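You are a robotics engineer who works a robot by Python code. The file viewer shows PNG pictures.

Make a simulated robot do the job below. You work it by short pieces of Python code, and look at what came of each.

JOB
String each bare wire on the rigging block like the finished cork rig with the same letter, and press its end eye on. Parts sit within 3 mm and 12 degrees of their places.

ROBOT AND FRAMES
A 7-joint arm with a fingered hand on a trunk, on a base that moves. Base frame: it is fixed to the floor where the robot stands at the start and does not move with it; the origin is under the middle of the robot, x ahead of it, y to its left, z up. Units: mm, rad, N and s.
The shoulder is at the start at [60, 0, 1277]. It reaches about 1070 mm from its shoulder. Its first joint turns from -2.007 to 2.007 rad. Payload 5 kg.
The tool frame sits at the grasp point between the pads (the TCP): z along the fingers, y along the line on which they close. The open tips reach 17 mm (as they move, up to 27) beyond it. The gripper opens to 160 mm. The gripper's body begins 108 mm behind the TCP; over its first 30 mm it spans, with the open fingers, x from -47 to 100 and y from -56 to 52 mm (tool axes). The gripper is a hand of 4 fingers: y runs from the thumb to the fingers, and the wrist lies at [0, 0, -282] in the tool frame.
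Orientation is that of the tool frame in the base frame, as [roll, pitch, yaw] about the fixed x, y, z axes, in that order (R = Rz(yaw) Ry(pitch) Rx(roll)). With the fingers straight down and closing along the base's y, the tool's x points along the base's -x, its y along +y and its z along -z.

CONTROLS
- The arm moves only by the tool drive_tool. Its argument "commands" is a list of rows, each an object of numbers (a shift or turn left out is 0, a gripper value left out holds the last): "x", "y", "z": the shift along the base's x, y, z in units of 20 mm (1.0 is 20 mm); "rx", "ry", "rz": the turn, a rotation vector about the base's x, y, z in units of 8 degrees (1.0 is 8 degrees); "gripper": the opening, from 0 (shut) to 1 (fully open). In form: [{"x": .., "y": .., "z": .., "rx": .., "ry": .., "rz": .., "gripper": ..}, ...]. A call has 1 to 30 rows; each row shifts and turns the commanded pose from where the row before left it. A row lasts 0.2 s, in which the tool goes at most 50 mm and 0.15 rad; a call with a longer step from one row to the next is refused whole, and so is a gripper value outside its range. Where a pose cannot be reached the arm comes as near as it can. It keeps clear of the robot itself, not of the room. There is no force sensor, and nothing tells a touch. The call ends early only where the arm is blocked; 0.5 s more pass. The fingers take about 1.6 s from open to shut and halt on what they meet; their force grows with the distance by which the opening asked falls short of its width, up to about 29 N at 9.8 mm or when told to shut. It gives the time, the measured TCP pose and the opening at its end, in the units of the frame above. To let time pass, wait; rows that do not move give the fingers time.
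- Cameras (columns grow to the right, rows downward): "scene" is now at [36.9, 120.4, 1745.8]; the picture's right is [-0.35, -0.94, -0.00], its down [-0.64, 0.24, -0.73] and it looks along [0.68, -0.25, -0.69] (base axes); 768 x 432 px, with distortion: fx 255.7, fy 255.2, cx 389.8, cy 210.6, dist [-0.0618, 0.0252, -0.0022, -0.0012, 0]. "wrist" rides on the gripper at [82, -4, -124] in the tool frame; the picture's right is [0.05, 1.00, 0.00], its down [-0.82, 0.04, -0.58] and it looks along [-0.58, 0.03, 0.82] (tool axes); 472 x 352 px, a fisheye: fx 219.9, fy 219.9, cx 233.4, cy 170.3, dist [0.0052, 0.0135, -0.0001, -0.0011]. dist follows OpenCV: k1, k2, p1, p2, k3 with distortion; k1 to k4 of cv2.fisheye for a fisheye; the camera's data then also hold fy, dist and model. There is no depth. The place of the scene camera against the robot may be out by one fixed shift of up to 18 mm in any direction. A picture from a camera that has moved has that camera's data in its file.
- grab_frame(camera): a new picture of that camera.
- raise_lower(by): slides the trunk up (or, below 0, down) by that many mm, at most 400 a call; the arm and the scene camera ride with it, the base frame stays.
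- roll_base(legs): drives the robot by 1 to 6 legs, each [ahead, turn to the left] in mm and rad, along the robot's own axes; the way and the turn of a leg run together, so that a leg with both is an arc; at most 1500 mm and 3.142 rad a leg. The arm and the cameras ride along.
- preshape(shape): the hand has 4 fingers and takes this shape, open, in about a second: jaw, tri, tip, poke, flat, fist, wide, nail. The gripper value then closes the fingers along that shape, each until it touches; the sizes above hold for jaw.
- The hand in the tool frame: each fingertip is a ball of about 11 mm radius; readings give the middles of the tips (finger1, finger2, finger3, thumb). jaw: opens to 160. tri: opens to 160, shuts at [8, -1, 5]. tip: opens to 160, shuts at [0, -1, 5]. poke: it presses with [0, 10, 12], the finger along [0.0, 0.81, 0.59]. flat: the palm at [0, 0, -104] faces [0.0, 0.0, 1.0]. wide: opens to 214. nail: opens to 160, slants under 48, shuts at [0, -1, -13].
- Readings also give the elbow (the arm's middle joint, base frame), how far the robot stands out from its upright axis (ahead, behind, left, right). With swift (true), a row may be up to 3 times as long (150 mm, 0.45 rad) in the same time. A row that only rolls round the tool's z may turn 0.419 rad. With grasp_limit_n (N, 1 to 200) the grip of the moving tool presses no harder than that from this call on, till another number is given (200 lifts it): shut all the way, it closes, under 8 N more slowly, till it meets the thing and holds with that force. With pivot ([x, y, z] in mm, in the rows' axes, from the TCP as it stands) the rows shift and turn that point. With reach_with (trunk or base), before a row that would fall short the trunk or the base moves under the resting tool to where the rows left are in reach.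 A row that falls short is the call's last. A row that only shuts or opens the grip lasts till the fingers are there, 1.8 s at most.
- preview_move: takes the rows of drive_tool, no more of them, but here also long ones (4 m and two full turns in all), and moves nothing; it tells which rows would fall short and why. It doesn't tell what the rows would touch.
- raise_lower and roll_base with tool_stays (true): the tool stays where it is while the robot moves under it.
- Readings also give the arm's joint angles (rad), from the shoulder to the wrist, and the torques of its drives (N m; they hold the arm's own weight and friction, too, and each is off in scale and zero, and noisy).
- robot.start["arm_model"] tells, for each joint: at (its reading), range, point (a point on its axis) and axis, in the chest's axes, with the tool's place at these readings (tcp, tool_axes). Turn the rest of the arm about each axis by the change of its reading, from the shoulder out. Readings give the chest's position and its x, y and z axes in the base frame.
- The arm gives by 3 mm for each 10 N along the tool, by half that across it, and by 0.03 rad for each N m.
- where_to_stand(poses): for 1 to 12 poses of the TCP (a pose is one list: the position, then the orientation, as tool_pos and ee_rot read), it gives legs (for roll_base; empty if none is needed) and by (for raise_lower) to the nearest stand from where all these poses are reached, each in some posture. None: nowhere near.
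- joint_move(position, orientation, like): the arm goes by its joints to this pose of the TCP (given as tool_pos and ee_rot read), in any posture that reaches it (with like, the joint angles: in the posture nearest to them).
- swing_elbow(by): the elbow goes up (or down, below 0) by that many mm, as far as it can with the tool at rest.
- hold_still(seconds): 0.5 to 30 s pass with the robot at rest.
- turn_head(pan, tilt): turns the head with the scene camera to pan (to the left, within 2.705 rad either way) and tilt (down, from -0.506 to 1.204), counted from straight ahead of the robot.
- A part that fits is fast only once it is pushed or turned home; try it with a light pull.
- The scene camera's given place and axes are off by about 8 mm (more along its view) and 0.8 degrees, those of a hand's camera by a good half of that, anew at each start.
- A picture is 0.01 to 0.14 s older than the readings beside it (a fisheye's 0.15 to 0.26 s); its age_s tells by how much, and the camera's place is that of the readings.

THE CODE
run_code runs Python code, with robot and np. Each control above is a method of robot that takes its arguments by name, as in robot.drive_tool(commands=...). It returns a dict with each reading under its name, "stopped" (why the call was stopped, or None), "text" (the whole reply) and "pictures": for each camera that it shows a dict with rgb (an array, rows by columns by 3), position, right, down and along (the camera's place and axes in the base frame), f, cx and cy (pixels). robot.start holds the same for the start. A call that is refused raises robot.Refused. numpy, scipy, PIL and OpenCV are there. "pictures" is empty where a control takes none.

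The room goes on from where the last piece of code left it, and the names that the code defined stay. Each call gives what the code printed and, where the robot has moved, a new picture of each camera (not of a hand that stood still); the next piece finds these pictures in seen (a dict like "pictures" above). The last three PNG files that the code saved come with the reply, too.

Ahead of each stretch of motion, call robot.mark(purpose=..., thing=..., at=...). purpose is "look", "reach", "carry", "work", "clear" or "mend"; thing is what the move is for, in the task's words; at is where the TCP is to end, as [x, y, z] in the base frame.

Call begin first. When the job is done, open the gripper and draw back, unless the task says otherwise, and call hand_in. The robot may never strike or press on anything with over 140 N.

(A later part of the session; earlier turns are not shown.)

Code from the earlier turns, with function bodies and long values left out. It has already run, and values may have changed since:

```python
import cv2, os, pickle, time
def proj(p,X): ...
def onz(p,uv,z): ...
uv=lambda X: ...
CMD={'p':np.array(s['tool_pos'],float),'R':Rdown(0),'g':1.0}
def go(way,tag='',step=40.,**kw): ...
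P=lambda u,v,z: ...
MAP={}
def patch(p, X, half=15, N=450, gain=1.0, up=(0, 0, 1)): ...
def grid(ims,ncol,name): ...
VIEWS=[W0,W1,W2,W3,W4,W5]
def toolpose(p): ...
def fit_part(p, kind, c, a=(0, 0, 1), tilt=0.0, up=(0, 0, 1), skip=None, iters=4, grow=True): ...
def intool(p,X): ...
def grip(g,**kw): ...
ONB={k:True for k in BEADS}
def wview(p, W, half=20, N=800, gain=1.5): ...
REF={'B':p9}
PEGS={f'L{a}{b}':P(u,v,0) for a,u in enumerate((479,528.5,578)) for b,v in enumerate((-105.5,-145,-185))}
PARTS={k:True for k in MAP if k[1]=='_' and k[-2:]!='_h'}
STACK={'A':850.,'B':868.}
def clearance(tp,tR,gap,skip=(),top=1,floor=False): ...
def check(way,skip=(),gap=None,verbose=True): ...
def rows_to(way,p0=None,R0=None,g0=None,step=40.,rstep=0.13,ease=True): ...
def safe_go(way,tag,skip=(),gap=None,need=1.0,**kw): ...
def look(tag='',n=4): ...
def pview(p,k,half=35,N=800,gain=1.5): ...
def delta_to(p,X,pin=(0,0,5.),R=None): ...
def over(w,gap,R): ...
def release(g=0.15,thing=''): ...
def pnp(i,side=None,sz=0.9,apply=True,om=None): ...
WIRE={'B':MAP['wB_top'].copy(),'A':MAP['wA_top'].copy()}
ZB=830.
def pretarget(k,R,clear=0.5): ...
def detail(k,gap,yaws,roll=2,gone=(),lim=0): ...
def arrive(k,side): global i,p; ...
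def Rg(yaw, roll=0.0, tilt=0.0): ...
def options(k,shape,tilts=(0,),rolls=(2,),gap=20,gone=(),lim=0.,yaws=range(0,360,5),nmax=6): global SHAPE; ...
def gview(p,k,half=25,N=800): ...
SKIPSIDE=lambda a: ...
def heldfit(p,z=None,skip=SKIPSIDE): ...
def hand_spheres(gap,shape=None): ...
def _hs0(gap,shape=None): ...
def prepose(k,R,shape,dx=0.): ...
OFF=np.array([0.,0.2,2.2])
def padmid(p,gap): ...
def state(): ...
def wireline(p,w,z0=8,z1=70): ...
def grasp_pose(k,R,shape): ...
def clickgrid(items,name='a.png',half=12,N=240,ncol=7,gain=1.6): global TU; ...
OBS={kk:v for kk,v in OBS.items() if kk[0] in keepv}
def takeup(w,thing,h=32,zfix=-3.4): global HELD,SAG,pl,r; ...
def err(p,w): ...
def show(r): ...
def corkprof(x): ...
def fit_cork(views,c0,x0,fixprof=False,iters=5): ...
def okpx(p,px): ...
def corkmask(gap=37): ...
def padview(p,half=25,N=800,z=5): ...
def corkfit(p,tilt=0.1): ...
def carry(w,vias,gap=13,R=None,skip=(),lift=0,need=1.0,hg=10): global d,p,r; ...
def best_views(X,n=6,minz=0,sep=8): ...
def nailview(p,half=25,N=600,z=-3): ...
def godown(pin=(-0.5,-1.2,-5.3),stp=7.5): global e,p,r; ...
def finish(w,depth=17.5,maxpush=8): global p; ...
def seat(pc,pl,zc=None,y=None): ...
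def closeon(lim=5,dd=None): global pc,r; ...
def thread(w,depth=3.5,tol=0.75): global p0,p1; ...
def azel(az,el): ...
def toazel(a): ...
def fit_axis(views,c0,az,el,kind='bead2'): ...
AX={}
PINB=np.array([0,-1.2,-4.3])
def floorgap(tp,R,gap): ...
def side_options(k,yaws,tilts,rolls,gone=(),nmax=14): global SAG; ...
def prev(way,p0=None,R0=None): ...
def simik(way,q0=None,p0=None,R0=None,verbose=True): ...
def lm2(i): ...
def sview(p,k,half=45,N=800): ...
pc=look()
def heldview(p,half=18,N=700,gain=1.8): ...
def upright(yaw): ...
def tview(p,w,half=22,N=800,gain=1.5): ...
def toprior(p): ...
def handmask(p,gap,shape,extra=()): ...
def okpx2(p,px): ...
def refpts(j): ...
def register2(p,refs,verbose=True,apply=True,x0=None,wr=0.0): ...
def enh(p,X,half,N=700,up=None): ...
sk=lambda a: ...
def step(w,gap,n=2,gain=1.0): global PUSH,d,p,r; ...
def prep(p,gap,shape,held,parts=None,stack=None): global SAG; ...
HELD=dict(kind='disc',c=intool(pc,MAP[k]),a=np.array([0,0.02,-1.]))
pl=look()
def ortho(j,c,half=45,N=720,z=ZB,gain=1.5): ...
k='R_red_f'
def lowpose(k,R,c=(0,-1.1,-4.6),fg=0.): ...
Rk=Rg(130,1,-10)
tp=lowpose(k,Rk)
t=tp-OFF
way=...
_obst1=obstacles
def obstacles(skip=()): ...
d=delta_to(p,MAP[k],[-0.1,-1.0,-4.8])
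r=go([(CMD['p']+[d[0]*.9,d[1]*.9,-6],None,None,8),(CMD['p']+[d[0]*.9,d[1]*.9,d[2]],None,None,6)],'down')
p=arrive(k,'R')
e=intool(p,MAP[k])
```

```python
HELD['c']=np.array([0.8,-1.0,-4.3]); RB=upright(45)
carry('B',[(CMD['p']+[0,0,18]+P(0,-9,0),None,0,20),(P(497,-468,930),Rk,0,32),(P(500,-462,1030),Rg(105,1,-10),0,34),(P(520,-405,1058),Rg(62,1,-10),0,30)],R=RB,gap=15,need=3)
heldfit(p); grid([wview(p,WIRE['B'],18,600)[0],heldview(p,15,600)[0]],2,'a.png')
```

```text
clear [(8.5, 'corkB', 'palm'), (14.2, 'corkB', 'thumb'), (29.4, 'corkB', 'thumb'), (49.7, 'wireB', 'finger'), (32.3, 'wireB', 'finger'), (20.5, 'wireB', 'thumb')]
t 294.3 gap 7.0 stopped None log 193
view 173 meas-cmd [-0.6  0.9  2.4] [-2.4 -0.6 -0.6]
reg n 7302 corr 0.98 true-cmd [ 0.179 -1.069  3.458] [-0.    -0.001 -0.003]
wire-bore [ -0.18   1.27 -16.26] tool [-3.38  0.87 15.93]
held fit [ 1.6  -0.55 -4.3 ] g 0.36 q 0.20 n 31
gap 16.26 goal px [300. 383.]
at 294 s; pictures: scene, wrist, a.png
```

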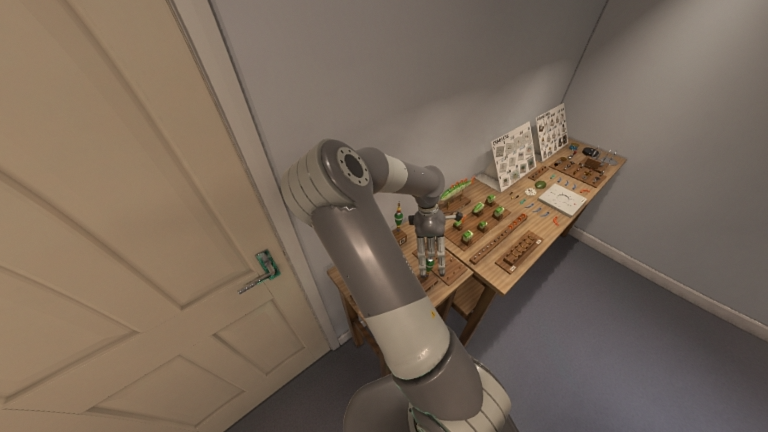

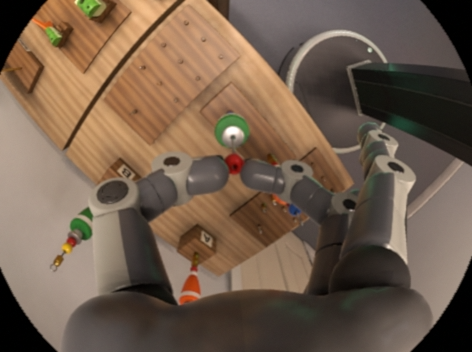

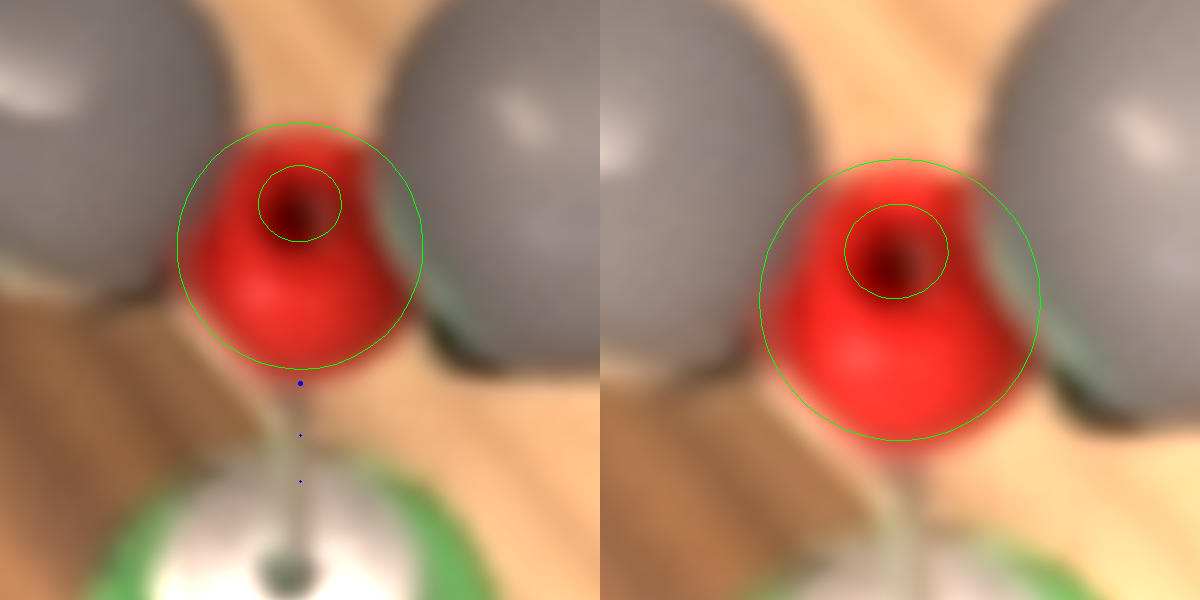

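```python
HELD['c']=np.array([1.15,-0.85,-3.6]); WIRE['B3']=WIRE['B']+CMD['R']@[0,-0.3,0]; REF['B3']=REF['B']
d=err(p,'B3'); thread('B3',depth=5); c_=heldfit(p)
```

```text
wire-bore [  0.47   1.16 -15.64] tool [-3.73  0.42 15.23]
t 295.0 gap 7.0 stopped None log 194
view 174 meas-cmd [-0.7  1.2  1.2] [-1.8 -0.4 -0.7]
wire-bore [ 0.34 -0.12 -2.4 ] tool [-0.63 -0.33  2.32]
push change -2.5 N
t 295.9 gap 7.0 stopped None log 195
view 175 meas-cmd [0.7 1.4 0.6] [-1.2 -1.5 -0.4]
wire-bore [-0.03 -0.81  4.92] tool [ 1.33 -0.58 -4.77]
push change 1.8 N
gap 2.4 goal px [220. 222.]
gap -4.92 goal px [220. 182.]
held fit [ 1.1 -0.5 -3.6] g 0.35 q 0.16 n 33
at 296 s; pictures: scene, wrist, a.png
```

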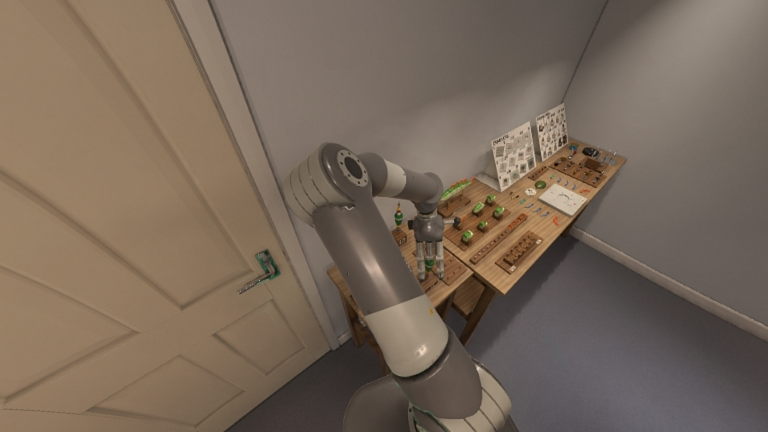

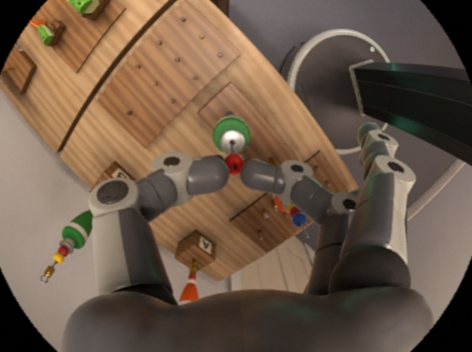

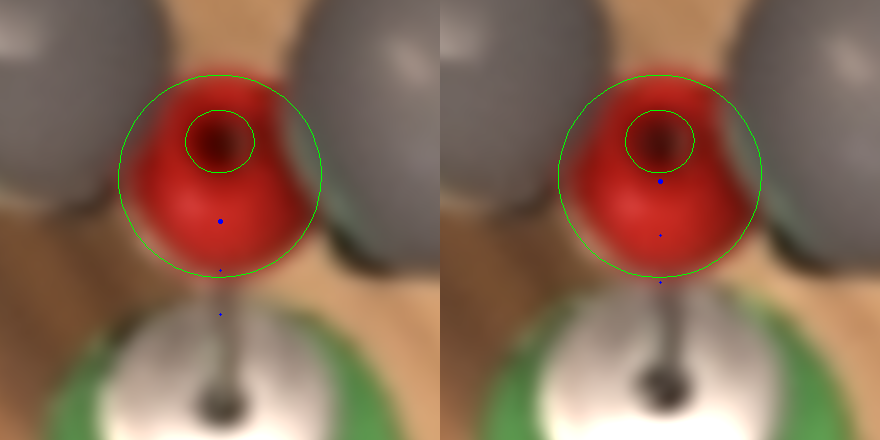

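```python
finish('B3')
for ti in (15,20,25,30,35):
    for o in side_options('L_yel_side',range(-22,1,3),(ti,),(1,3),nmax=3): print(o)
SAG=True
```

```text
t 296.9 gap 7.0 stopped None log 196
view 176 meas-cmd [0.5 0.8 1. ] [-1.8 -1.  -1.1]
wire-bore [ 0.14 -0.39 16.69] tool [  3.01  -0.15 -16.42]
push change -2.0 N
held fit [ 1.17 -0.76 -3.6 ] g 0.32 q 0.14 n 29
gap -16.69 goal px [250. 126.]
(5.8, -4, 15, 3, 'phi 66', 'ay 0.28', 'floor 1.7', 'L_eye1/thumb', 6.6)
(5.8, -4, 15, 1, 'phi 65', 'ay 0.27', 'floor 1.8', 'L20/finger', 6.7)
(4.8, -7, 15, 3, 'phi 66', 'ay 0.23', 'floor 1.7', 'L20/finger', 6.2)
(7.1, -4, 20, 3, 'phi 61', 'ay 0.28', 'floor 1.5', 'L20/finger', 8.3)
(6.7, -4, 20, 1, 'phi 60', 'ay 0.27', 'floor 1.7', 'L20/finger', 7.9)
(5.6, -7, 20, 3, 'phi 61', 'ay 0.23', 'floor 1.5', 'L20/finger', 7.0)
(7.5, -4, 25, 1, 'phi 55', 'ay 0.27', 'floor 1.6', 'L20/finger', 8.8)
(6.9, -4, 25, 3, 'phi 56', 'ay 0.28', 'floor 1.4', 'L12/thumb', 8.3)
(5.9, -7, 25, 1, 'phi 55', 'ay 0.22', 'floor 1.6', 'L20/finger', 7.3)
(5.9, -4, 30, 1, 'phi 50', 'ay 0.27', 'floor 1.5', 'L12/thumb', 7.4)
(4.7, -4, 30, 3, 'phi 51', 'ay 0.28', 'floor 1.3', 'L12/thumb', 6.0)
(4.2, -7, 30, 1, 'phi 50', 'ay 0.22', 'floor 1.5', 'L12/thumb', 6.4)
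(3.8, -4, 35, 1, 'phi 45', 'ay 0.27', 'floor 1.5', 'L12/thumb', 5.1)
(2.5, -4, 35, 3, 'phi 46', 'ay 0.28', 'floor 1.2', 'L12/thumb', 3.7)
(2.2, -7, 35, 1, 'phi 45', 'ay 0.22', 'floor 1.5', 'L12/thumb', 4.3)
at 297 s; pictures: scene, wrist, b.png
```

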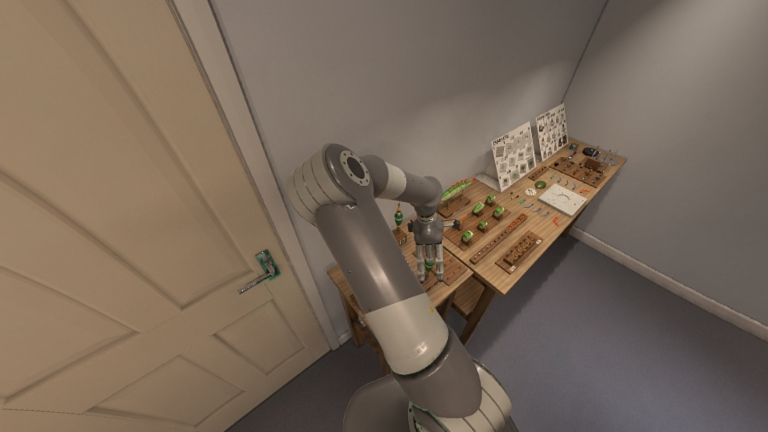

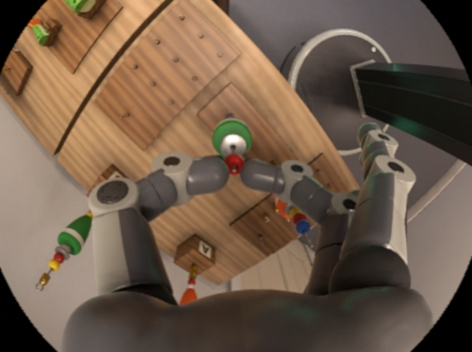

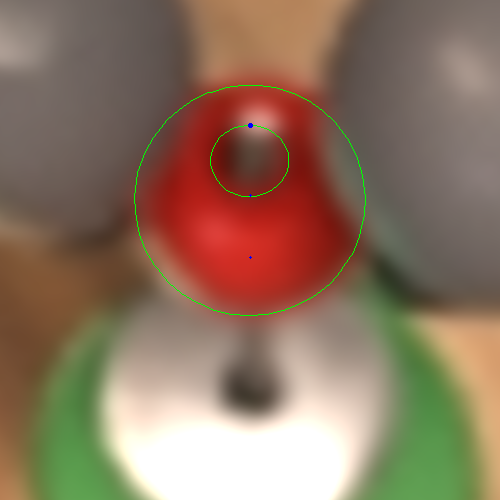

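```python
release(0.13,'red bead on wire B'); STACK['B']=996; SAG=False
k='L_yel_side'; Rk=Rg(-9,1.5,27); tw=MAP[k]-Rk@PINB-OFF
print(clearance(tw+OFF,Rk,20,skip=[k],top=6), floorgap(tw+OFF,Rk,20), Rk.T@AX[k])
c0=CMD['p'].copy()
way=[(c0+[0,0,30],None,None,15),(P(545,-320,1062),Rg(38,1,-7),None,30),(P(572,-215,1062),Rg(18,1.5,3),None,38),(P(572,-148,990),Rg(0,1.5,15),None,34),(P(565,-138,915),Rg(-7,1.5,24),None,30),(tw+[0,0,36],Rk,None,22)]
qs=simik(way+[(tw,Rk)]); print(check(way)); print(prev(way+[(tw,Rk)])['text'][:300])
up=[(tw+[0,0,40],Rk)]
for name,w2 in (('neg',[(P(565,-145,1000),Rg(-20,1,10)),(P(560,-220,1085),Rg(-55,0,-20)),(WIRE['B']+[0,0,30],Rg(-90,0,-53))]),('pos',[(P(565,-145,1000),Rg(5,1,10)),(P(560,-170,1075),Rg(70,0,0)),(P(545,-250,1090),Rg(150,0,-15)),(WIRE['B']+[0,0,30],Rg(215,0,-53))])):
    print(name); simik(up+w2,qs[-1],tw,Rk); print(prev(way+[(tw,Rk)]+up+w2)['text'][:300])
```

```text
t 298.4 gap 20.9 stopped None [0.5, 22.0, -12.1] [0.4, -22.6, -13.6]
[(4.1, 'L12', 'thumb'), (5.3, 'L20', 'finger'), (6.9, 'L20', 'finger'), (7.7, 'L12', 'thumb'), (13.2, 'L21', 'thumb'), (13.4, 'L_eye1', 'thumb')] 1.5894359683677521 [ 0.787  0.187 -0.587]
[-0.47  0.8  -1.05  1.96  0.42  1.    2.43] elbow [ 468.  -13. 1533.] wrist [ 570. -328. 1318.]
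[-0.57  0.76 -1.1   1.99  0.41  1.09  2.55] elbow [ 452.   11. 1548.] wrist [ 575. -302. 1342.]
[-0.81  0.68 -1.18  2.15  0.62  1.08  2.85] elbow [ 417.   64. 1568.] wrist [ 560. -227. 1343.]
[-0.87  0.69 -1.03  2.42  1.34  0.78  2.79] elbow [ 414.   85. 1564.] wrist [ 499. -156. 1262.]
[-0.8   0.93 -0.84  2.52  2.02  0.96  2.3 ] elbow [ 474.  102. 1490.] wrist [ 450. -132. 1172.]
[-0.78  1.11 -0.74  2.5   2.22  1.13  2.18] elbow [ 506.  115. 1425.] wrist [ 435. -125. 1118.]
[-0.76  1.22 -0.68  2.44  2.29  1.17  2.15] elbow [ 520.  116. 1384.] wrist [ 435. -125. 1082.]
clear [(8.7, 'wireB', 'thumb'), (21.5, 'wireB', 'thumb'), (38.1, 'wireA', 'finger'), (37.3, 'wireA', 'thumb'), (23.9, 'corkA', 'thumb'), (23.4, 'corkA', 'thumb')]
8.7
every row is in reach
fingertips at the last pose, as now bent (base frame): [[537.0, -115.0, 833.0], [529.0, -220.0, 844.0], [587.0, -132.0, 862.0], [513.0, -261.0, 845.0]]
neg
[-0.79  1.1  -0.75  2.5   2.21  1.12  2.19] elbow [ 504.  114. 1430.] wrist [ 435. -125. 1122.]
[-0.83  0.55 -0.9   2.39  1.02  0.54  3.57] elbow [ 382.   57. 1596.] wrist [ 517. -133. 1277.]
[-0.55  0.77 -1.05  1.88  0.26  1.59  4.05] elbow [ 457.    8. 1542.] wrist [ 616. -298. 1350.]
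[ 0.3   1.11 -0.67  1.31 -0.08  2.43  3.9 ] elbow [ 456. -251. 1423.] wrist [ 535. -586. 1228.]
would fall short: row 11 (row 11: joint 6, 7 at its end (1 is at the shoulder); short by 78.0 mm and 0.454 rad; another posture of the arm reaches the last pose; with reach_with the robot looks for a place from which the rows are in reach)
fingertips at the last pose, as now bent (base frame): [[577
pos
[-0.79  1.1  -0.75  2.5   2.21  1.12  2.19] elbow [ 504.  114. 1430.] wrist [ 435. -125. 1122.]
[-0.84  0.62 -0.99  2.37  1.07  0.72  2.97] elbow [ 399.   68. 1581.] wrist [ 517. -155. 1277.]
[-0.83  0.44 -1.    2.21  0.32  0.88  2.4 ] elbow [ 350.   37. 1619.] wrist [ 560. -170. 1357.]
[-0.4   0.19 -0.68  2.36  0.23  0.45  1.11] elbow [ 277.  -41. 1653.] wrist [ 482. -214. 1362.]
[ 0.79  0.68 -0.13  1.96  0.69  1.4  -1.47] elbow [ 294. -274. 1553.] wrist [ 349. -492. 1228.]
every row is in reach
fingertips at the last pose, as now bent (base frame): [[514.0, -562.0, 1091.0], [455.0, -478.0, 1067.0], [480.0, -580.0, 1044.0], [435.0, -439.0, 1068.0]]
at 298 s; pictures: scene, wrist
```

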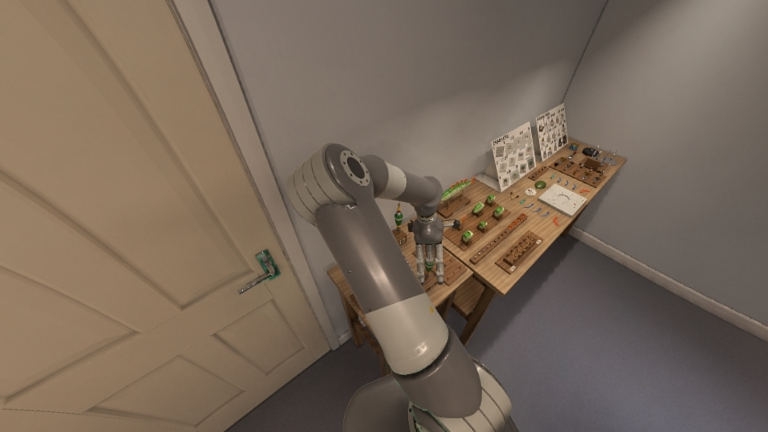

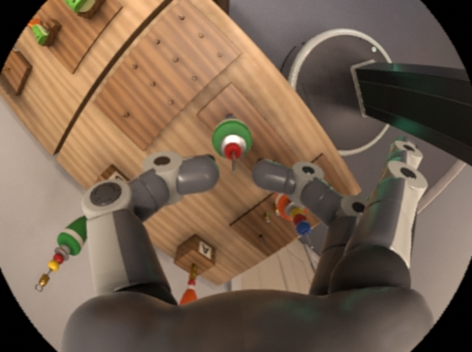

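```python
HELD=dict(kind='bead2',c=np.array([-0.5,-1.3,-4.3]),a=Rk.T@AX[k]); SAG=True
for y in (80,90,95,100,105,110,115,120):
    RB=upright(y); t0=over('B',22,RB); t1=over('B',-16,RB)
    w2=up+[(P(565,-145,1000),Rg(5,1,10)),(P(560,-200,1085),Rg(5+(y-5)*.45,0,-12)),(t0+[0,0,25],RB),(t1,RB)]
    q=simik(w2,qs[-1],tw,Rk,verbose=False)
    print(y,clearance(t1+OFF,RB,8,skip=['wireB','stackB'],top=2),q[-2].round(2),q[-1].round(2),prev(way+[(tw,Rk)]+w2)['text'][:60].split('\n')[0])
SAG=False
```

```text
80 [(21.1, 'wireA', 'spare'), (32.6, 'corkB', 'thumb')] [-0.99  1.08 -1.17  2.14 -0.12  0.56  2.82] [-0.94  1.19 -1.06  2.11 -0.04  0.49  2.91] every row is in reach
90 [(20.2, 'wireA', 'palm'), (32.6, 'corkB', 'thumb')] [-1.04  1.06 -1.2   2.26 -0.06  0.32  2.79] [-0.98  1.18 -1.07  2.23  0.02  0.24  2.88] every row is in reach
95 [(19.3, 'wireA', 'palm'), (32.6, 'corkB', 'thumb')] [-1.06  1.05 -1.2   2.32 -0.04  0.2   2.78] [-1.    1.18 -1.07  2.29  0.05  0.11  2.87] every row is in reach
100 [(20.2, 'wireA', 'palm'), (32.6, 'corkB', 'thumb')] [-1.07  1.03 -1.21  2.37 -0.01  0.07  2.75] [-1.    1.17 -1.07  2.34  0.08 -0.03  2.85] every row is in reach
105 [(17.5, 'wireA', 'palm'), (32.6, 'corkB', 'thumb')] [-1.07  1.01 -1.21  2.42  0.02 -0.07  2.73] [-1.    1.16 -1.07  2.39  0.12 -0.16  2.83] every row is in reach
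110 [(16.5, 'wireA', 'palm'), (32.6, 'corkB', 'thumb')] [-1.05  0.99 -1.21  2.47  0.04 -0.2   2.7 ] [-0.98  1.14 -1.06  2.44  0.15 -0.31  2.8 ] every row is in reach
115 [(17.5, 'wireA', 'palm'), (32.6, 'corkB', 'thumb')] [-1.03  0.96 -1.21  2.51  0.06 -0.34  2.67] [-0.95  1.12 -1.04  2.48  0.19 -0.46  2.77] every row is in reach
120 [(17.3, 'wireA', 'thumb'), (32.6, 'corkB', 'thumb')] [-0.99  0.92 -1.19  2.55  0.07 -0.48  2.63] [-0.9   1.1  -1.02  2.51  0.22 -0.61  2.73] every row is in reach
at 298 s; pictures: scene, wrist
```

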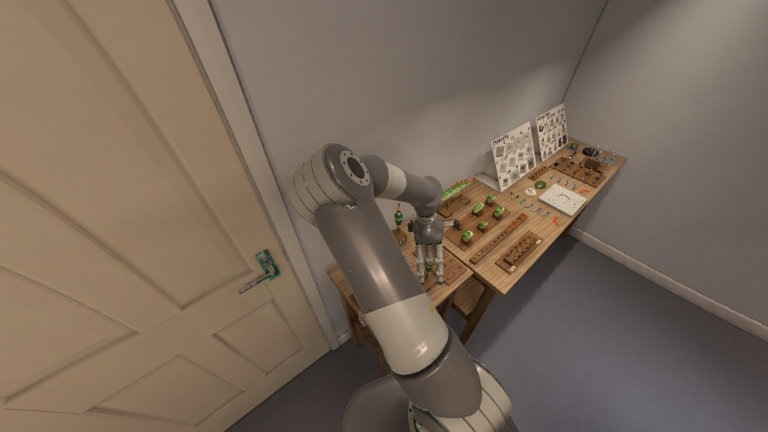

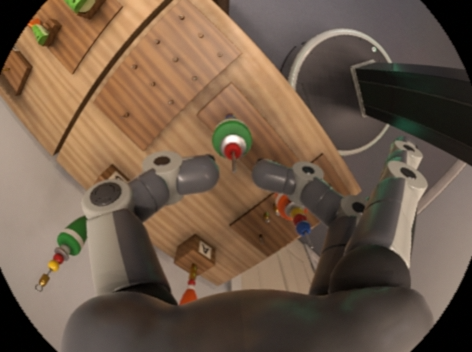

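```python
robot.mark(purpose='reach',thing='yellow bead for wire B',at=list(tw))
r=safe_go(way,'pre yellow'); print(r['joint angles'],uv(r['elbow'])); p=look(); i=len(VIEWS)-1; lm2(i); pnp(i,'L'); state()
PB=np.array([-0.2,-1.0,-4.3]); d=delta_to(p,MAP[k],PB); print(toolpose(p)[1].T@AX[k])
grid([sview(p,k,65,800),nailview(p,25,800,-12)],2,'a.png')
```

```text
clear [(8.7, 'wireB', 'thumb'), (21.5, 'wireB', 'thumb'), (38.1, 'wireA', 'finger'), (37.3, 'wireA', 'thumb'), (23.9, 'corkA', 'thumb'), (23.4, 'corkA', 'thumb')]
t 302.0 gap 21.0 stopped None log 198
[-0.873, 1.171, -0.819, 2.499, 2.171, 1.187, 2.274] [ 498.693  146.594 1400.4  ]
view 177 meas-cmd [ 1.   1.5 -0.2] [-1.1  2.9 -2.6]
L_yel_side [-1.9  -1.17] g 0.09 q 0.33 n 47
177 pnp n 0 2 true-cmd [1.7  0.64 2.14] sdz 0.87 rms None 0.36
tcp [ 528.5 -240.3  869.6] tq [-24.91, -7.6, 0.34, 0.91] tips [0.5, 22.0, -12.1] [0.4, -22.6, -13.6]
part in tool [17.53 -3.06 27.07] move [ -1.95  -0.58 -36.04]
[ 0.789  0.185 -0.586]
at 302 s; pictures: scene, wrist, a.png
```

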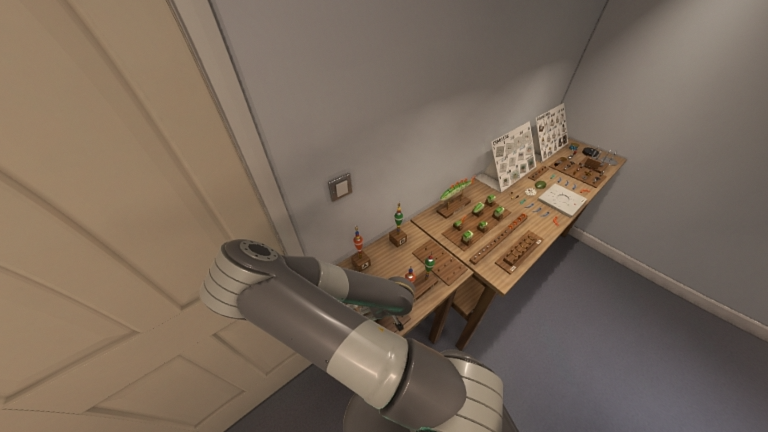

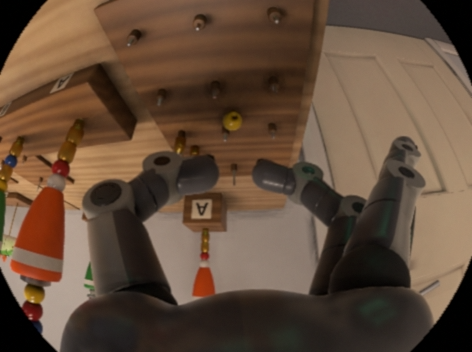

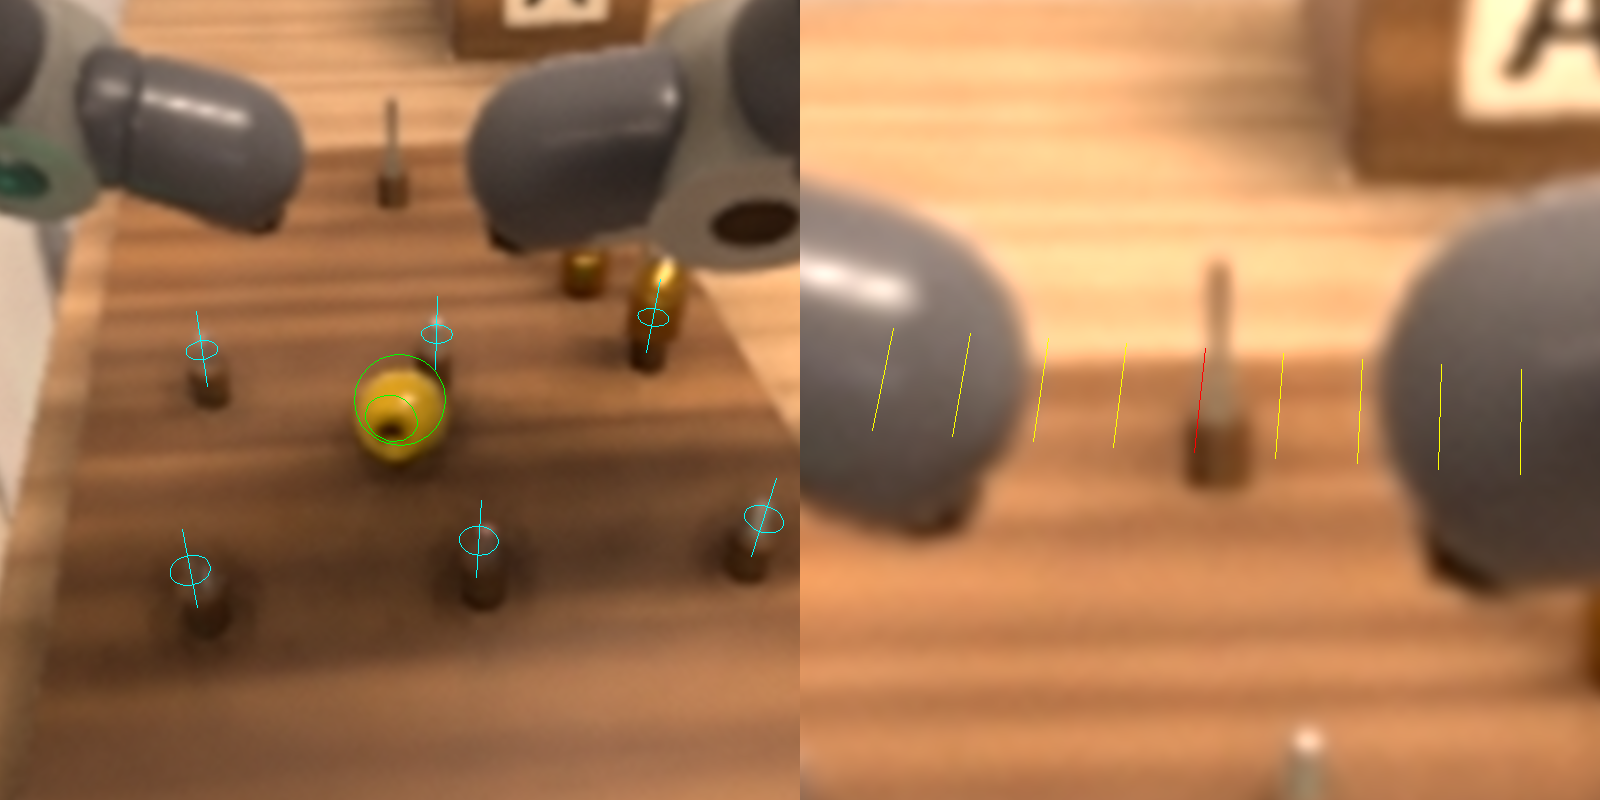

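```python
names=[n for n in PEGS if n[0]=='L']; G=np.array([[int(n[1])*50.,-int(n[2])*40.] for n in names]); Wp=np.array([uv(PEGS[n])[:2] for n in names])
g0=G-G.mean(0); w0=Wp-Wp.mean(0); th=np.arctan2((g0[:,0]*w0[:,1]-g0[:,1]*w0[:,0]).sum(),(g0*w0).sum()); Rt=np.array([[np.cos(th),-np.sin(th)],[np.sin(th),np.cos(th)]]); F=g0@Rt.T+Wp.mean(0)
print(np.degrees(th),(Wp-F).round(1).tolist())
for n,f in zip(names,F): PEGS[n]=P(f[0],f[1],0); MAP['peg'+n]=P(f[0],f[1],ZB)
im,topx,touv=patch(p,MAP[k],65,800,1.6)
for n,xy in (('L20',(211,399)),('L10',(207,621)),('L11',(482,593)),('L12',(745,567)),('L22',(646,363))): OBS[i,'peg'+n]=(touv(*xy),0.45)
X0=onz(p,touv(400,415),MAP[k][2]); o=fit_part(p,'bead2',X0,AX[k]); print(o['g'],o['q'],o['n']); OBS[i,k]=(o['uv'],0.1)
pnp(i,None,sz=1.6); state(); d=delta_to(p,MAP[k],PB); sview(p,k,65,800).save('a.png')
```

```text
1.3358526809450746 [[0.4, -0.1], [-0.1, -0.8], [0.4, 0.2], [0.3, 0.6], [0.8, 0.8], [-0.1, -0.4], [-0.4, 0.0], [-0.7, -0.6], [-0.6, 0.3]]
-0.20019979626267248 0.16171734246551825 64
177 pnp n 6 0 true-cmd [1.35 0.93 5.43] sdz 0.51 rms 0.15 None
tcp [ 528.2 -240.   872.9] tq [-24.91, -7.6, 0.34, 0.91] tips [0.5, 22.0, -12.1] [0.4, -22.6, -13.6]
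part in tool [18.64 -3.31 30.19] move [ -1.6   -0.87 -39.33]
at 302 s; pictures: a.png
```

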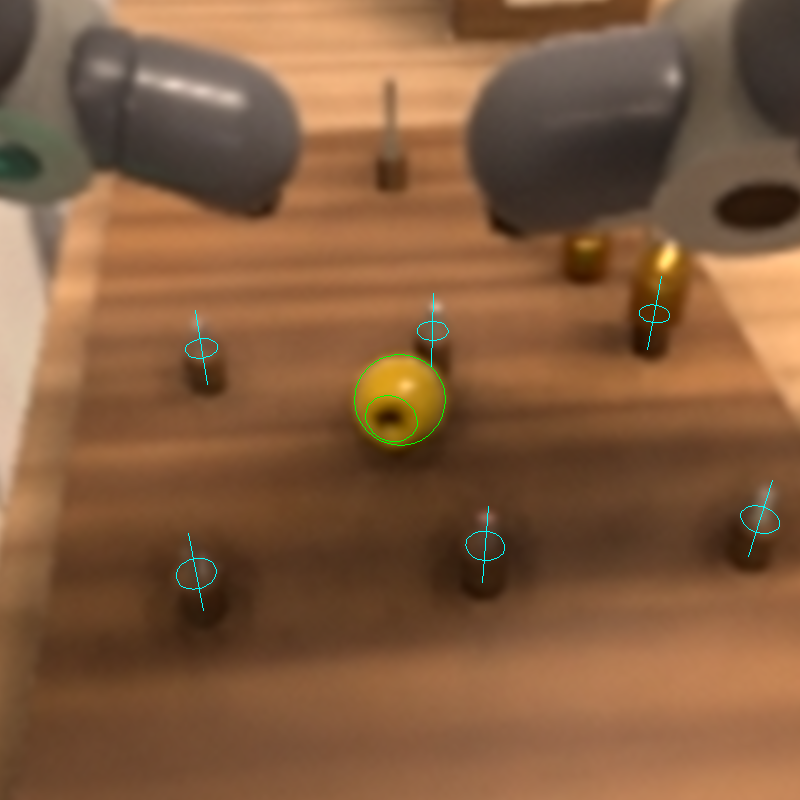

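```python
ref_y=p; refobs={n:OBS[i,n] for ii,n in list(OBS) if ii==i and n.startswith('peg')}
def track(p,i,ref,names,z=ZB+4):
    # carry peg clicks from a near view by matching small upright patches
    for n in names:
        X=MAP[n]+[0,0,z-ZB]; u=proj(p,X)
        if not(10<u[0]<462 and 10<u[1]<283) or handmask(p)[int(u[1]),int(u[0])]: continue
        a=np.asarray(patch(ref,X,7,56,1.5)[0].convert('L'),np.float32); im,topx,touv=patch(p,X,12,96,1.5); b=np.asarray(im.convert('L'),np.float32)
        c=cv2.matchTemplate(b,a,cv2.TM_CCOEFF_NORMED); y,x=np.unravel_index(c.argmax(),c.shape)
        if c.max()>.85 and 0<x<40 and 0<y<40:
            MAP[n+'m']=X; OBS[i,n+'m']=(touv(x+28,y+28),0.3); print(n,round(float(c.max()),2),(x-20)/4,(y-20)/4,end=' | ')
def relook(ref):
    global p,i
    tp0,tR0=toolpose(ref); off=tp0-ref['cmd'][0]; p=look(); i=len(VIEWS)-1
    p['prior']=(CMD['p']+off,tR0@ref['cmd'][1].T@CMD['R']); toprior(p)
    track(p,i,ref,['peg'+n for n in names])
    if PARTS[k]:
        o=fit_part(p,'bead2',MAP[k],AX[k]); o=fit_part(p,'bead2',o['c'],AX[k]); print('bead g %.2f q %.2f n %d'%(o['g'],o['q'],o['n']))
        if o['q']<.3 and o['n']>40: OBS[i,k]=(o['uv'],0.1)
    pnp(i,None,sz=1.3); state()
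r=go([(CMD['p']+d+[0,0,9],None,None,11)],'down'); relook(ref_y); d=delta_to(p,MAP[k],PB)
grid([sview(p,k,65,800),nailview(p,25,800,-12)],2,'a.png')
```

```text
t 303.0 gap 21.0 stopped None log 199
view 178 meas-cmd [1.3 1.1 1.5] [ 0.2  1.3 -0.4]
pegL02 0.94 -0.5 -1.25 | pegL12 0.89 -0.75 -1.75 | bead g -0.15 q 0.28 n 56
178 pnp n 3 0 true-cmd [1.17 0.12 2.68] sdz 0.29 rms 0.18 None
tcp [ 526.4 -241.6  839.9] tq [-24.58, -7.05, 0.76, 1.16] tips [0.5, 22.0, -12.1] [0.4, -22.6, -13.6]
part in tool [ 2.72 -0.32  1.25] move [ 0.18  0.81 -6.25]
at 303 s; pictures: scene, wrist, a.png
```

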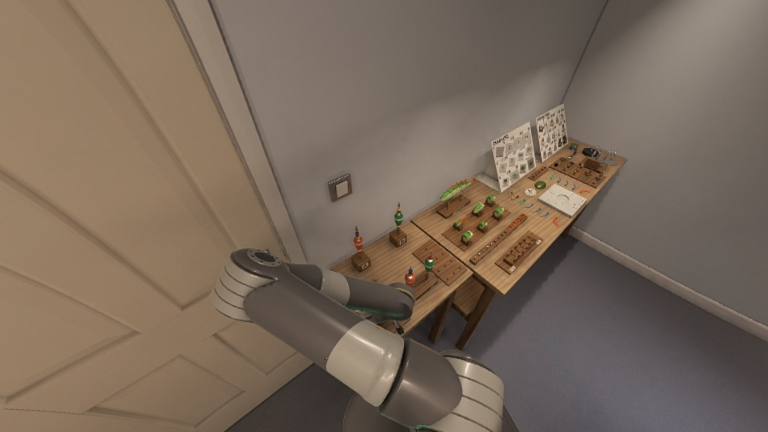

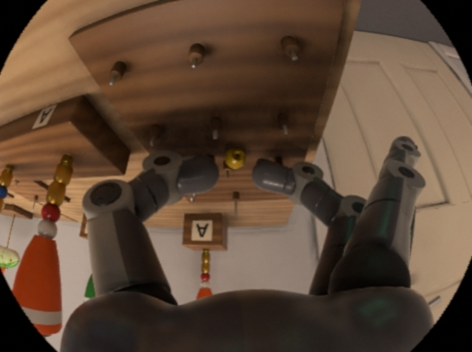

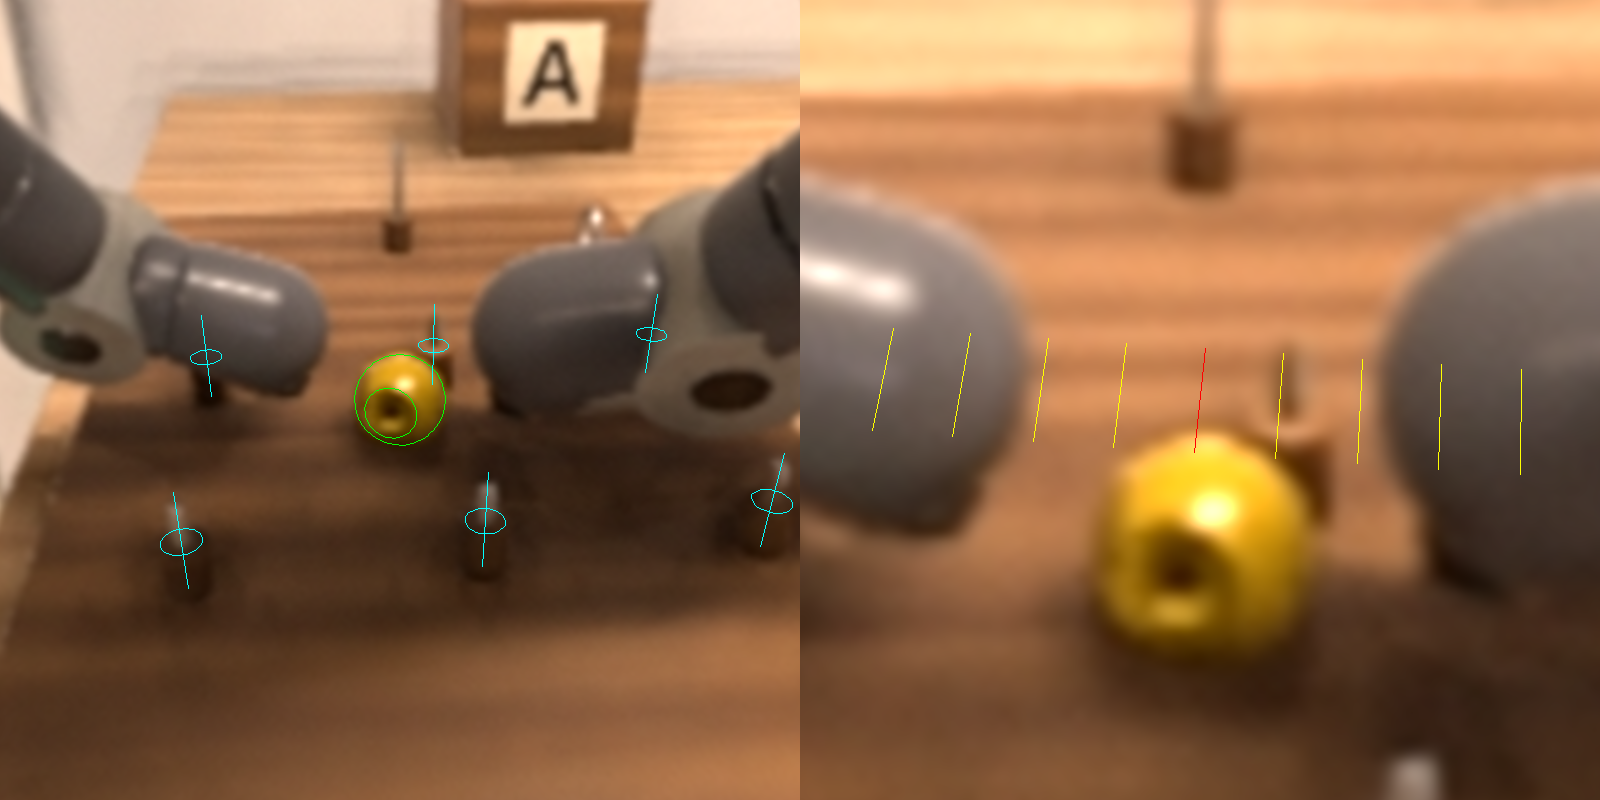

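```python
ref_y=p
r=go([(CMD['p']+d*[.7,.7,1],None,None,4)],'down'); relook(ref_y); d=delta_to(p,MAP[k],PB)
grid([sview(p,k,65,700),nailview(p,25,700,-4.3)],2,'a.png')
```

```text
t 303.7 gap 21.0 stopped None log 200
view 179 meas-cmd [0.7 0.5 1.4] [-0.8  2.3 -0.5]
pegL00 0.97 -0.75 0.25 | pegL01 0.98 -0.75 0.5 | pegL02 0.99 -0.5 0.75 | pegL10 0.93 -0.5 0.75 | pegL11 0.95 -1.0 0.75 | pegL12 0.95 -0.75 1.25 | pegL21 0.97 -0.75 0.25 | bead g -0.96 q 0.27 n 56
179 pnp n 8 0 true-cmd [ 1.   -0.51  3.25] sdz 0.22 rms 0.45 None
tcp [ 526.3 -241.7  834.2] tq [-24.35, -7.01, 1.01, 1.04] tips [0.5, 22.0, -12.1] [0.4, -22.6, -13.6]
part in tool [ 0.14 -0.11 -3.81] move [ 0.22  0.88 -0.57]
at 304 s; pictures: scene, wrist, a.png
```

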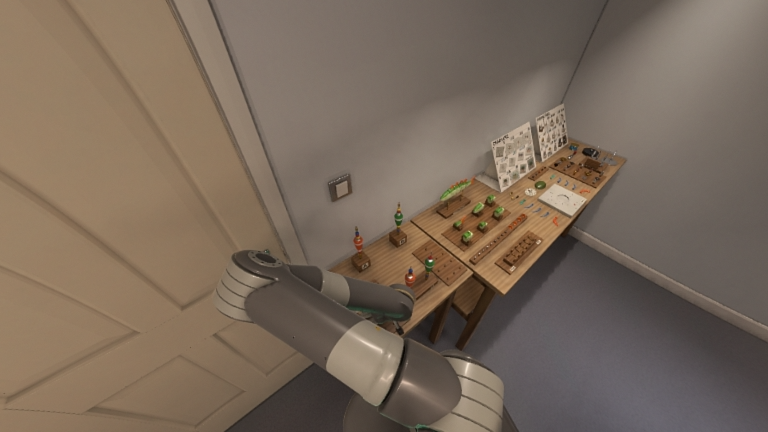

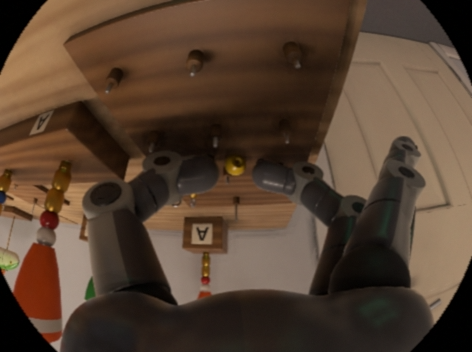

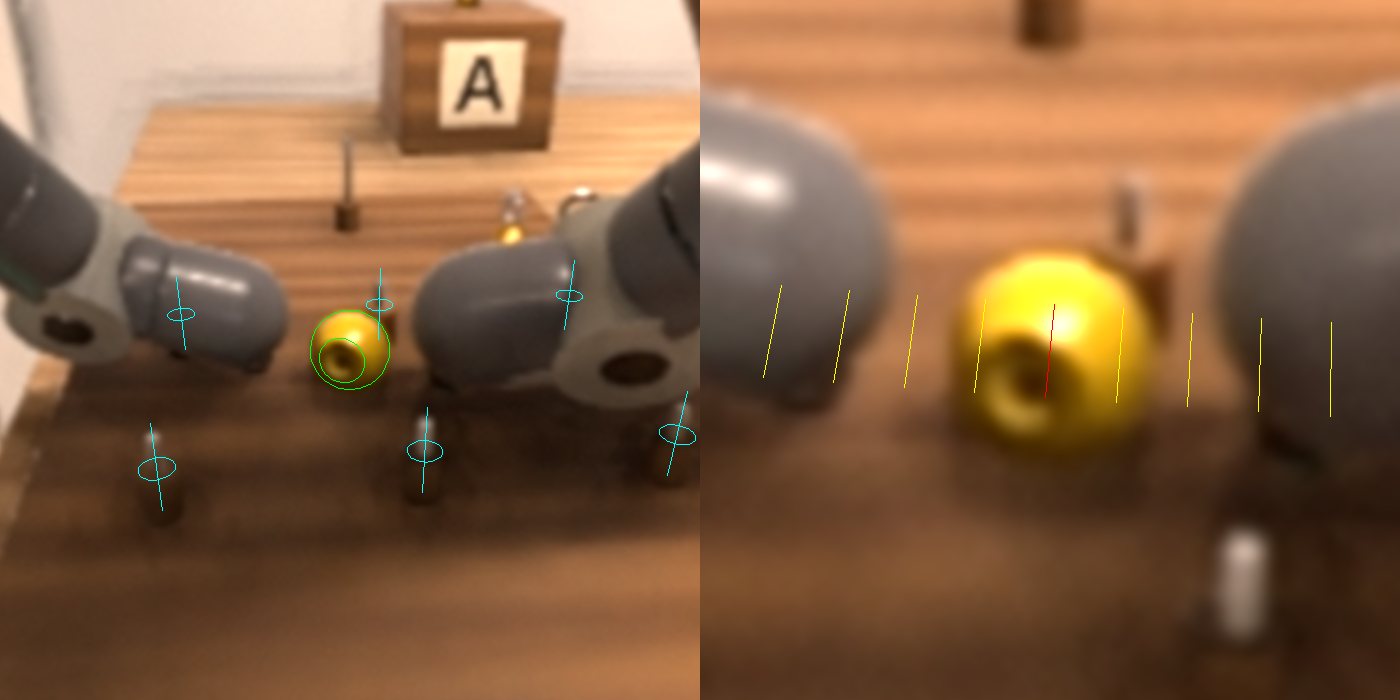

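```python
ref_y=p; r=grip(0.0,grasp_limit_n=5); PARTS[k]=False; ONB[k]=False; relook(ref_y); pc=p
HELD=dict(kind='bead2',c=intool(pc,MAP[k]),a=toolpose(pc)[1].T@AX[k]); print(HELD); SAG=True
assert 5.5<r['finger_gap']<10
robot.mark(purpose='carry',thing='yellow bead for wire B',at=list(WIRE['B']+[0,0,15]))
r=go([(CMD['p']+[0,0,32],None,0,8)],'lift'); pl=look(); print(r['fingertips']); heldfit(pl)
grid([heldview(pc,15,600,2.0)[0],heldview(pl,15,600,2.0)[0]],2,'a.png')
```

```text
t 305.0 gap 7.5 stopped None [0.0, 13.1, -12.0] [-0.3, -18.4, -13.8]
view 180 meas-cmd [0.7 0.6 1.6] [-1.   2.6 -0.2]
pegL00 0.98 0.25 -0.25 | pegL01 0.99 0.25 -0.25 | pegL02 0.99 0.25 -0.5 | pegL10 0.95 0.0 -0.5 | pegL11 0.93 0.25 -0.5 | pegL12 0.93 0.0 -0.25 | 180 pnp n 6 0 true-cmd [ 1.1  -0.36  2.7 ] sdz 0.24 rms 0.2 None
tcp [ 526.4 -241.6  833.6] tq [-24.74, -6.96, 0.73, 0.96] tips [0.0, 13.1, -12.0] [-0.3, -18.4, -13.8]
{'kind': 'bead2', 'c': array([-0.074, -0.282, -4.324]), 'a': array([ 0.789,  0.185, -0.585])}
t 306.3 gap 6.3 stopped None log 202
view 181 meas-cmd [1.2 0.2 0.7] [-1.1  3.4 -1.7]
[[29.3, 106.8, 0.3], [0.8, 13.0, -10.7], [-29.5, 101.1, 2.1], [-0.3, -18.4, -13.8]]
held fit [-0.13 -2.05 -4.32] g 0.06 q 0.20 n 31
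at 306 s; pictures: scene, wrist, a.png
```

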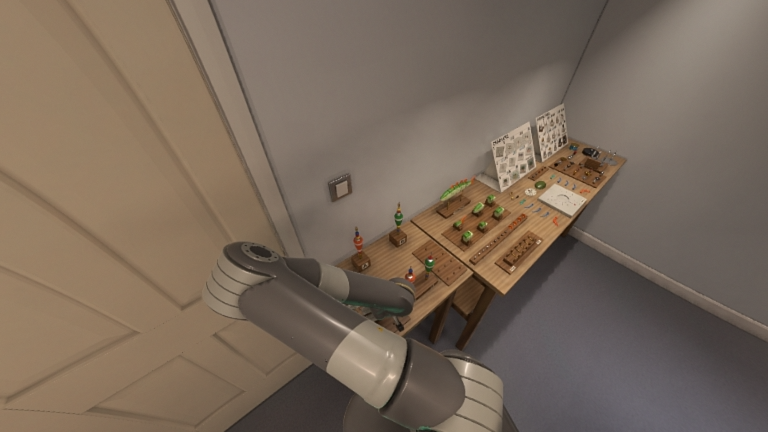

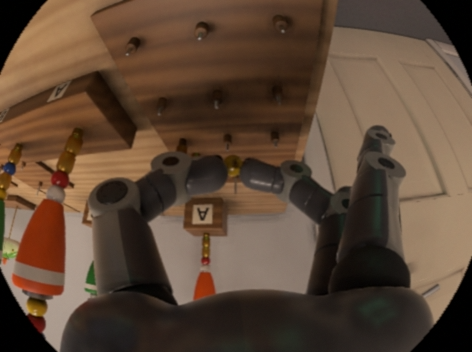

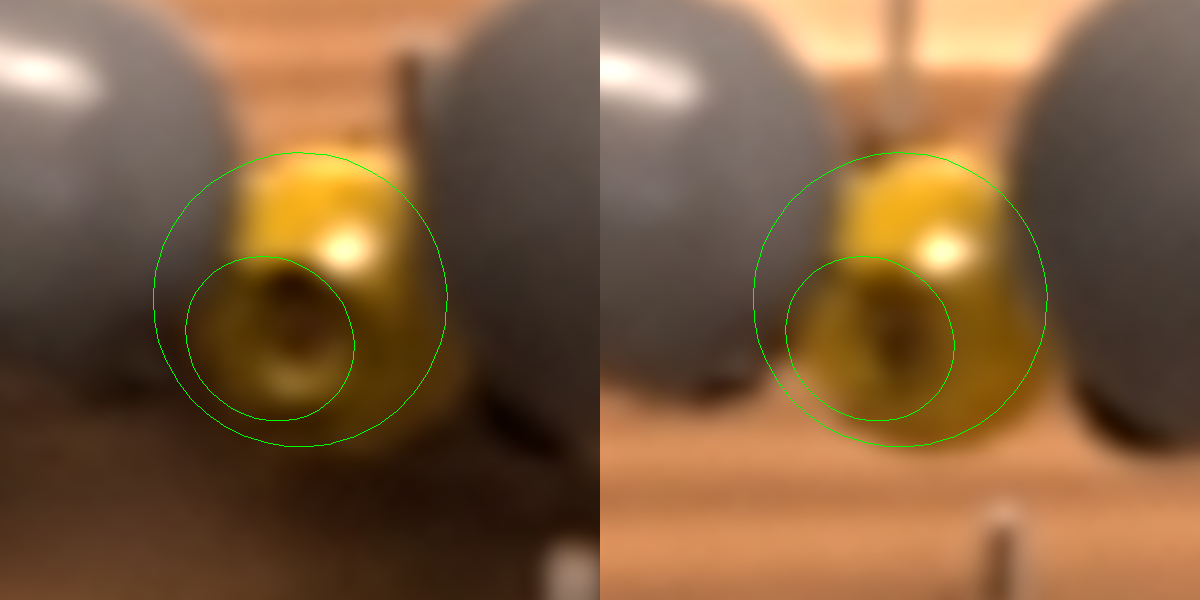

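```python
HELD['c']=np.array([-0.13,-1.65,-4.2]); RB=upright(90); t=over('B',23,RB)
way=[(P(565,-145,990),Rg(4,1,12),0,34),(P(560,-205,1082),Rg(42,0,-12),0,36),(P(545,-300,1090),Rg(74,0,-40),0,30),(t+[0,0,14]+P(0,3,0),RB,0,26),(t,RB,0,7)]
print(len(rows_to(way)[0])); simik(way+[(t-[0,0,40],RB)]); print(check(way+[(t-[0,0,40],RB,0)],skip=['wireB','stackB'],gap=8)); pv=prev(way+[(t-[0,0,40],RB)])['text']; print(pv[:100]); assert pv.startswith('every')
r=safe_go(way,'over B',gap=8,need=8); print(r['joint angles']); p=look(n=12); prep(p,7,'nail',[(HELD['c'],8)])
for refs in ([9],[8],[153]): register2(p,refs,apply=False)
register2(p,[9,8]); d=err(p,'B')
im,corr=tview(p,'B',24,800); im.save('a.png')
```

```text
22
[-0.94  0.77 -1.12  2.4   1.25  0.89  2.79] elbow [ 421.  112. 1545.] wrist [ 507. -155. 1266.]
[-1.    0.76 -1.26  2.1   0.34  1.13  2.74] elbow [ 410.  120. 1551.] wrist [ 603. -165. 1358.]
[-1.11  0.95 -1.3   2.18  0.19  0.7   2.62] elbow [ 425.  179. 1493.] wrist [ 593. -125. 1306.]
[-1.07  1.14 -1.21  2.26  0.18  0.32  2.6 ] elbow [ 458.  193. 1429.] wrist [ 559. -135. 1232.]
[-1.04  1.16 -1.18  2.26  0.2   0.29  2.62] elbow [ 465.  189. 1420.] wrist [ 559. -138. 1218.]
[-1.01  1.23 -1.1   2.23  0.26  0.24  2.67] elbow [ 480.  186. 1391.] wrist [ 559. -138. 1178.]
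clear [(24.5, 'L_eye1', 'thumb'), (44.5, 'wireA', 'thumb'), (59.6, 'wireA', 'finger'), (65.6, 'wireA', 'finger'), (57.2, 'wireA', 'palm'), (18.8, 'wireA', 'palm')]
18.8
every row is in reach
fingertips at the last pose, as now bent (base frame): [[351.0, -458.0, 1058.0
clear [(24.5, 'L_eye1', 'thumb'), (44.5, 'wireA', 'thumb'), (59.6, 'wireA', 'finger'), (35.7, 'wireB', 'thumb'), (22.5, 'wireB', 'thumb')]
t 311.1 gap 5.6 stopped None log 203
[-1.054, 1.183, -1.21, 2.251, 0.332, 0.311, 2.485]
view 182 meas-cmd [ 0.7 -0.5  0.7] [ 1.3 -4.2 -2.2]
reg [9] n 5411 corr 0.96 true-cmd [ 1.   -2.39  2.94] [ 5.4 -0.5 -6.2]
reg [8] n 3827 corr 0.78 true-cmd [ 1.55 -0.15  3.46] [ 0.2  0.7 -7.7]
reg [153] n 1690 corr 0.87 true-cmd [-0.14 -0.1   2.25] [ 2.2 -6.3 -4.6]
reg [9, 8] n 9238 corr 0.94 true-cmd [ 1.42 -1.87  3.4 ] [ 4.9  0.6 -7. ]
wire-bore [ -1.44   2.07 -24.22] tool [-20.37  -2.76  13.05]
gap 24.22 goal px [479. 291.] wire px [454. 264.]
at 311 s; pictures: scene, wrist, a.png
```

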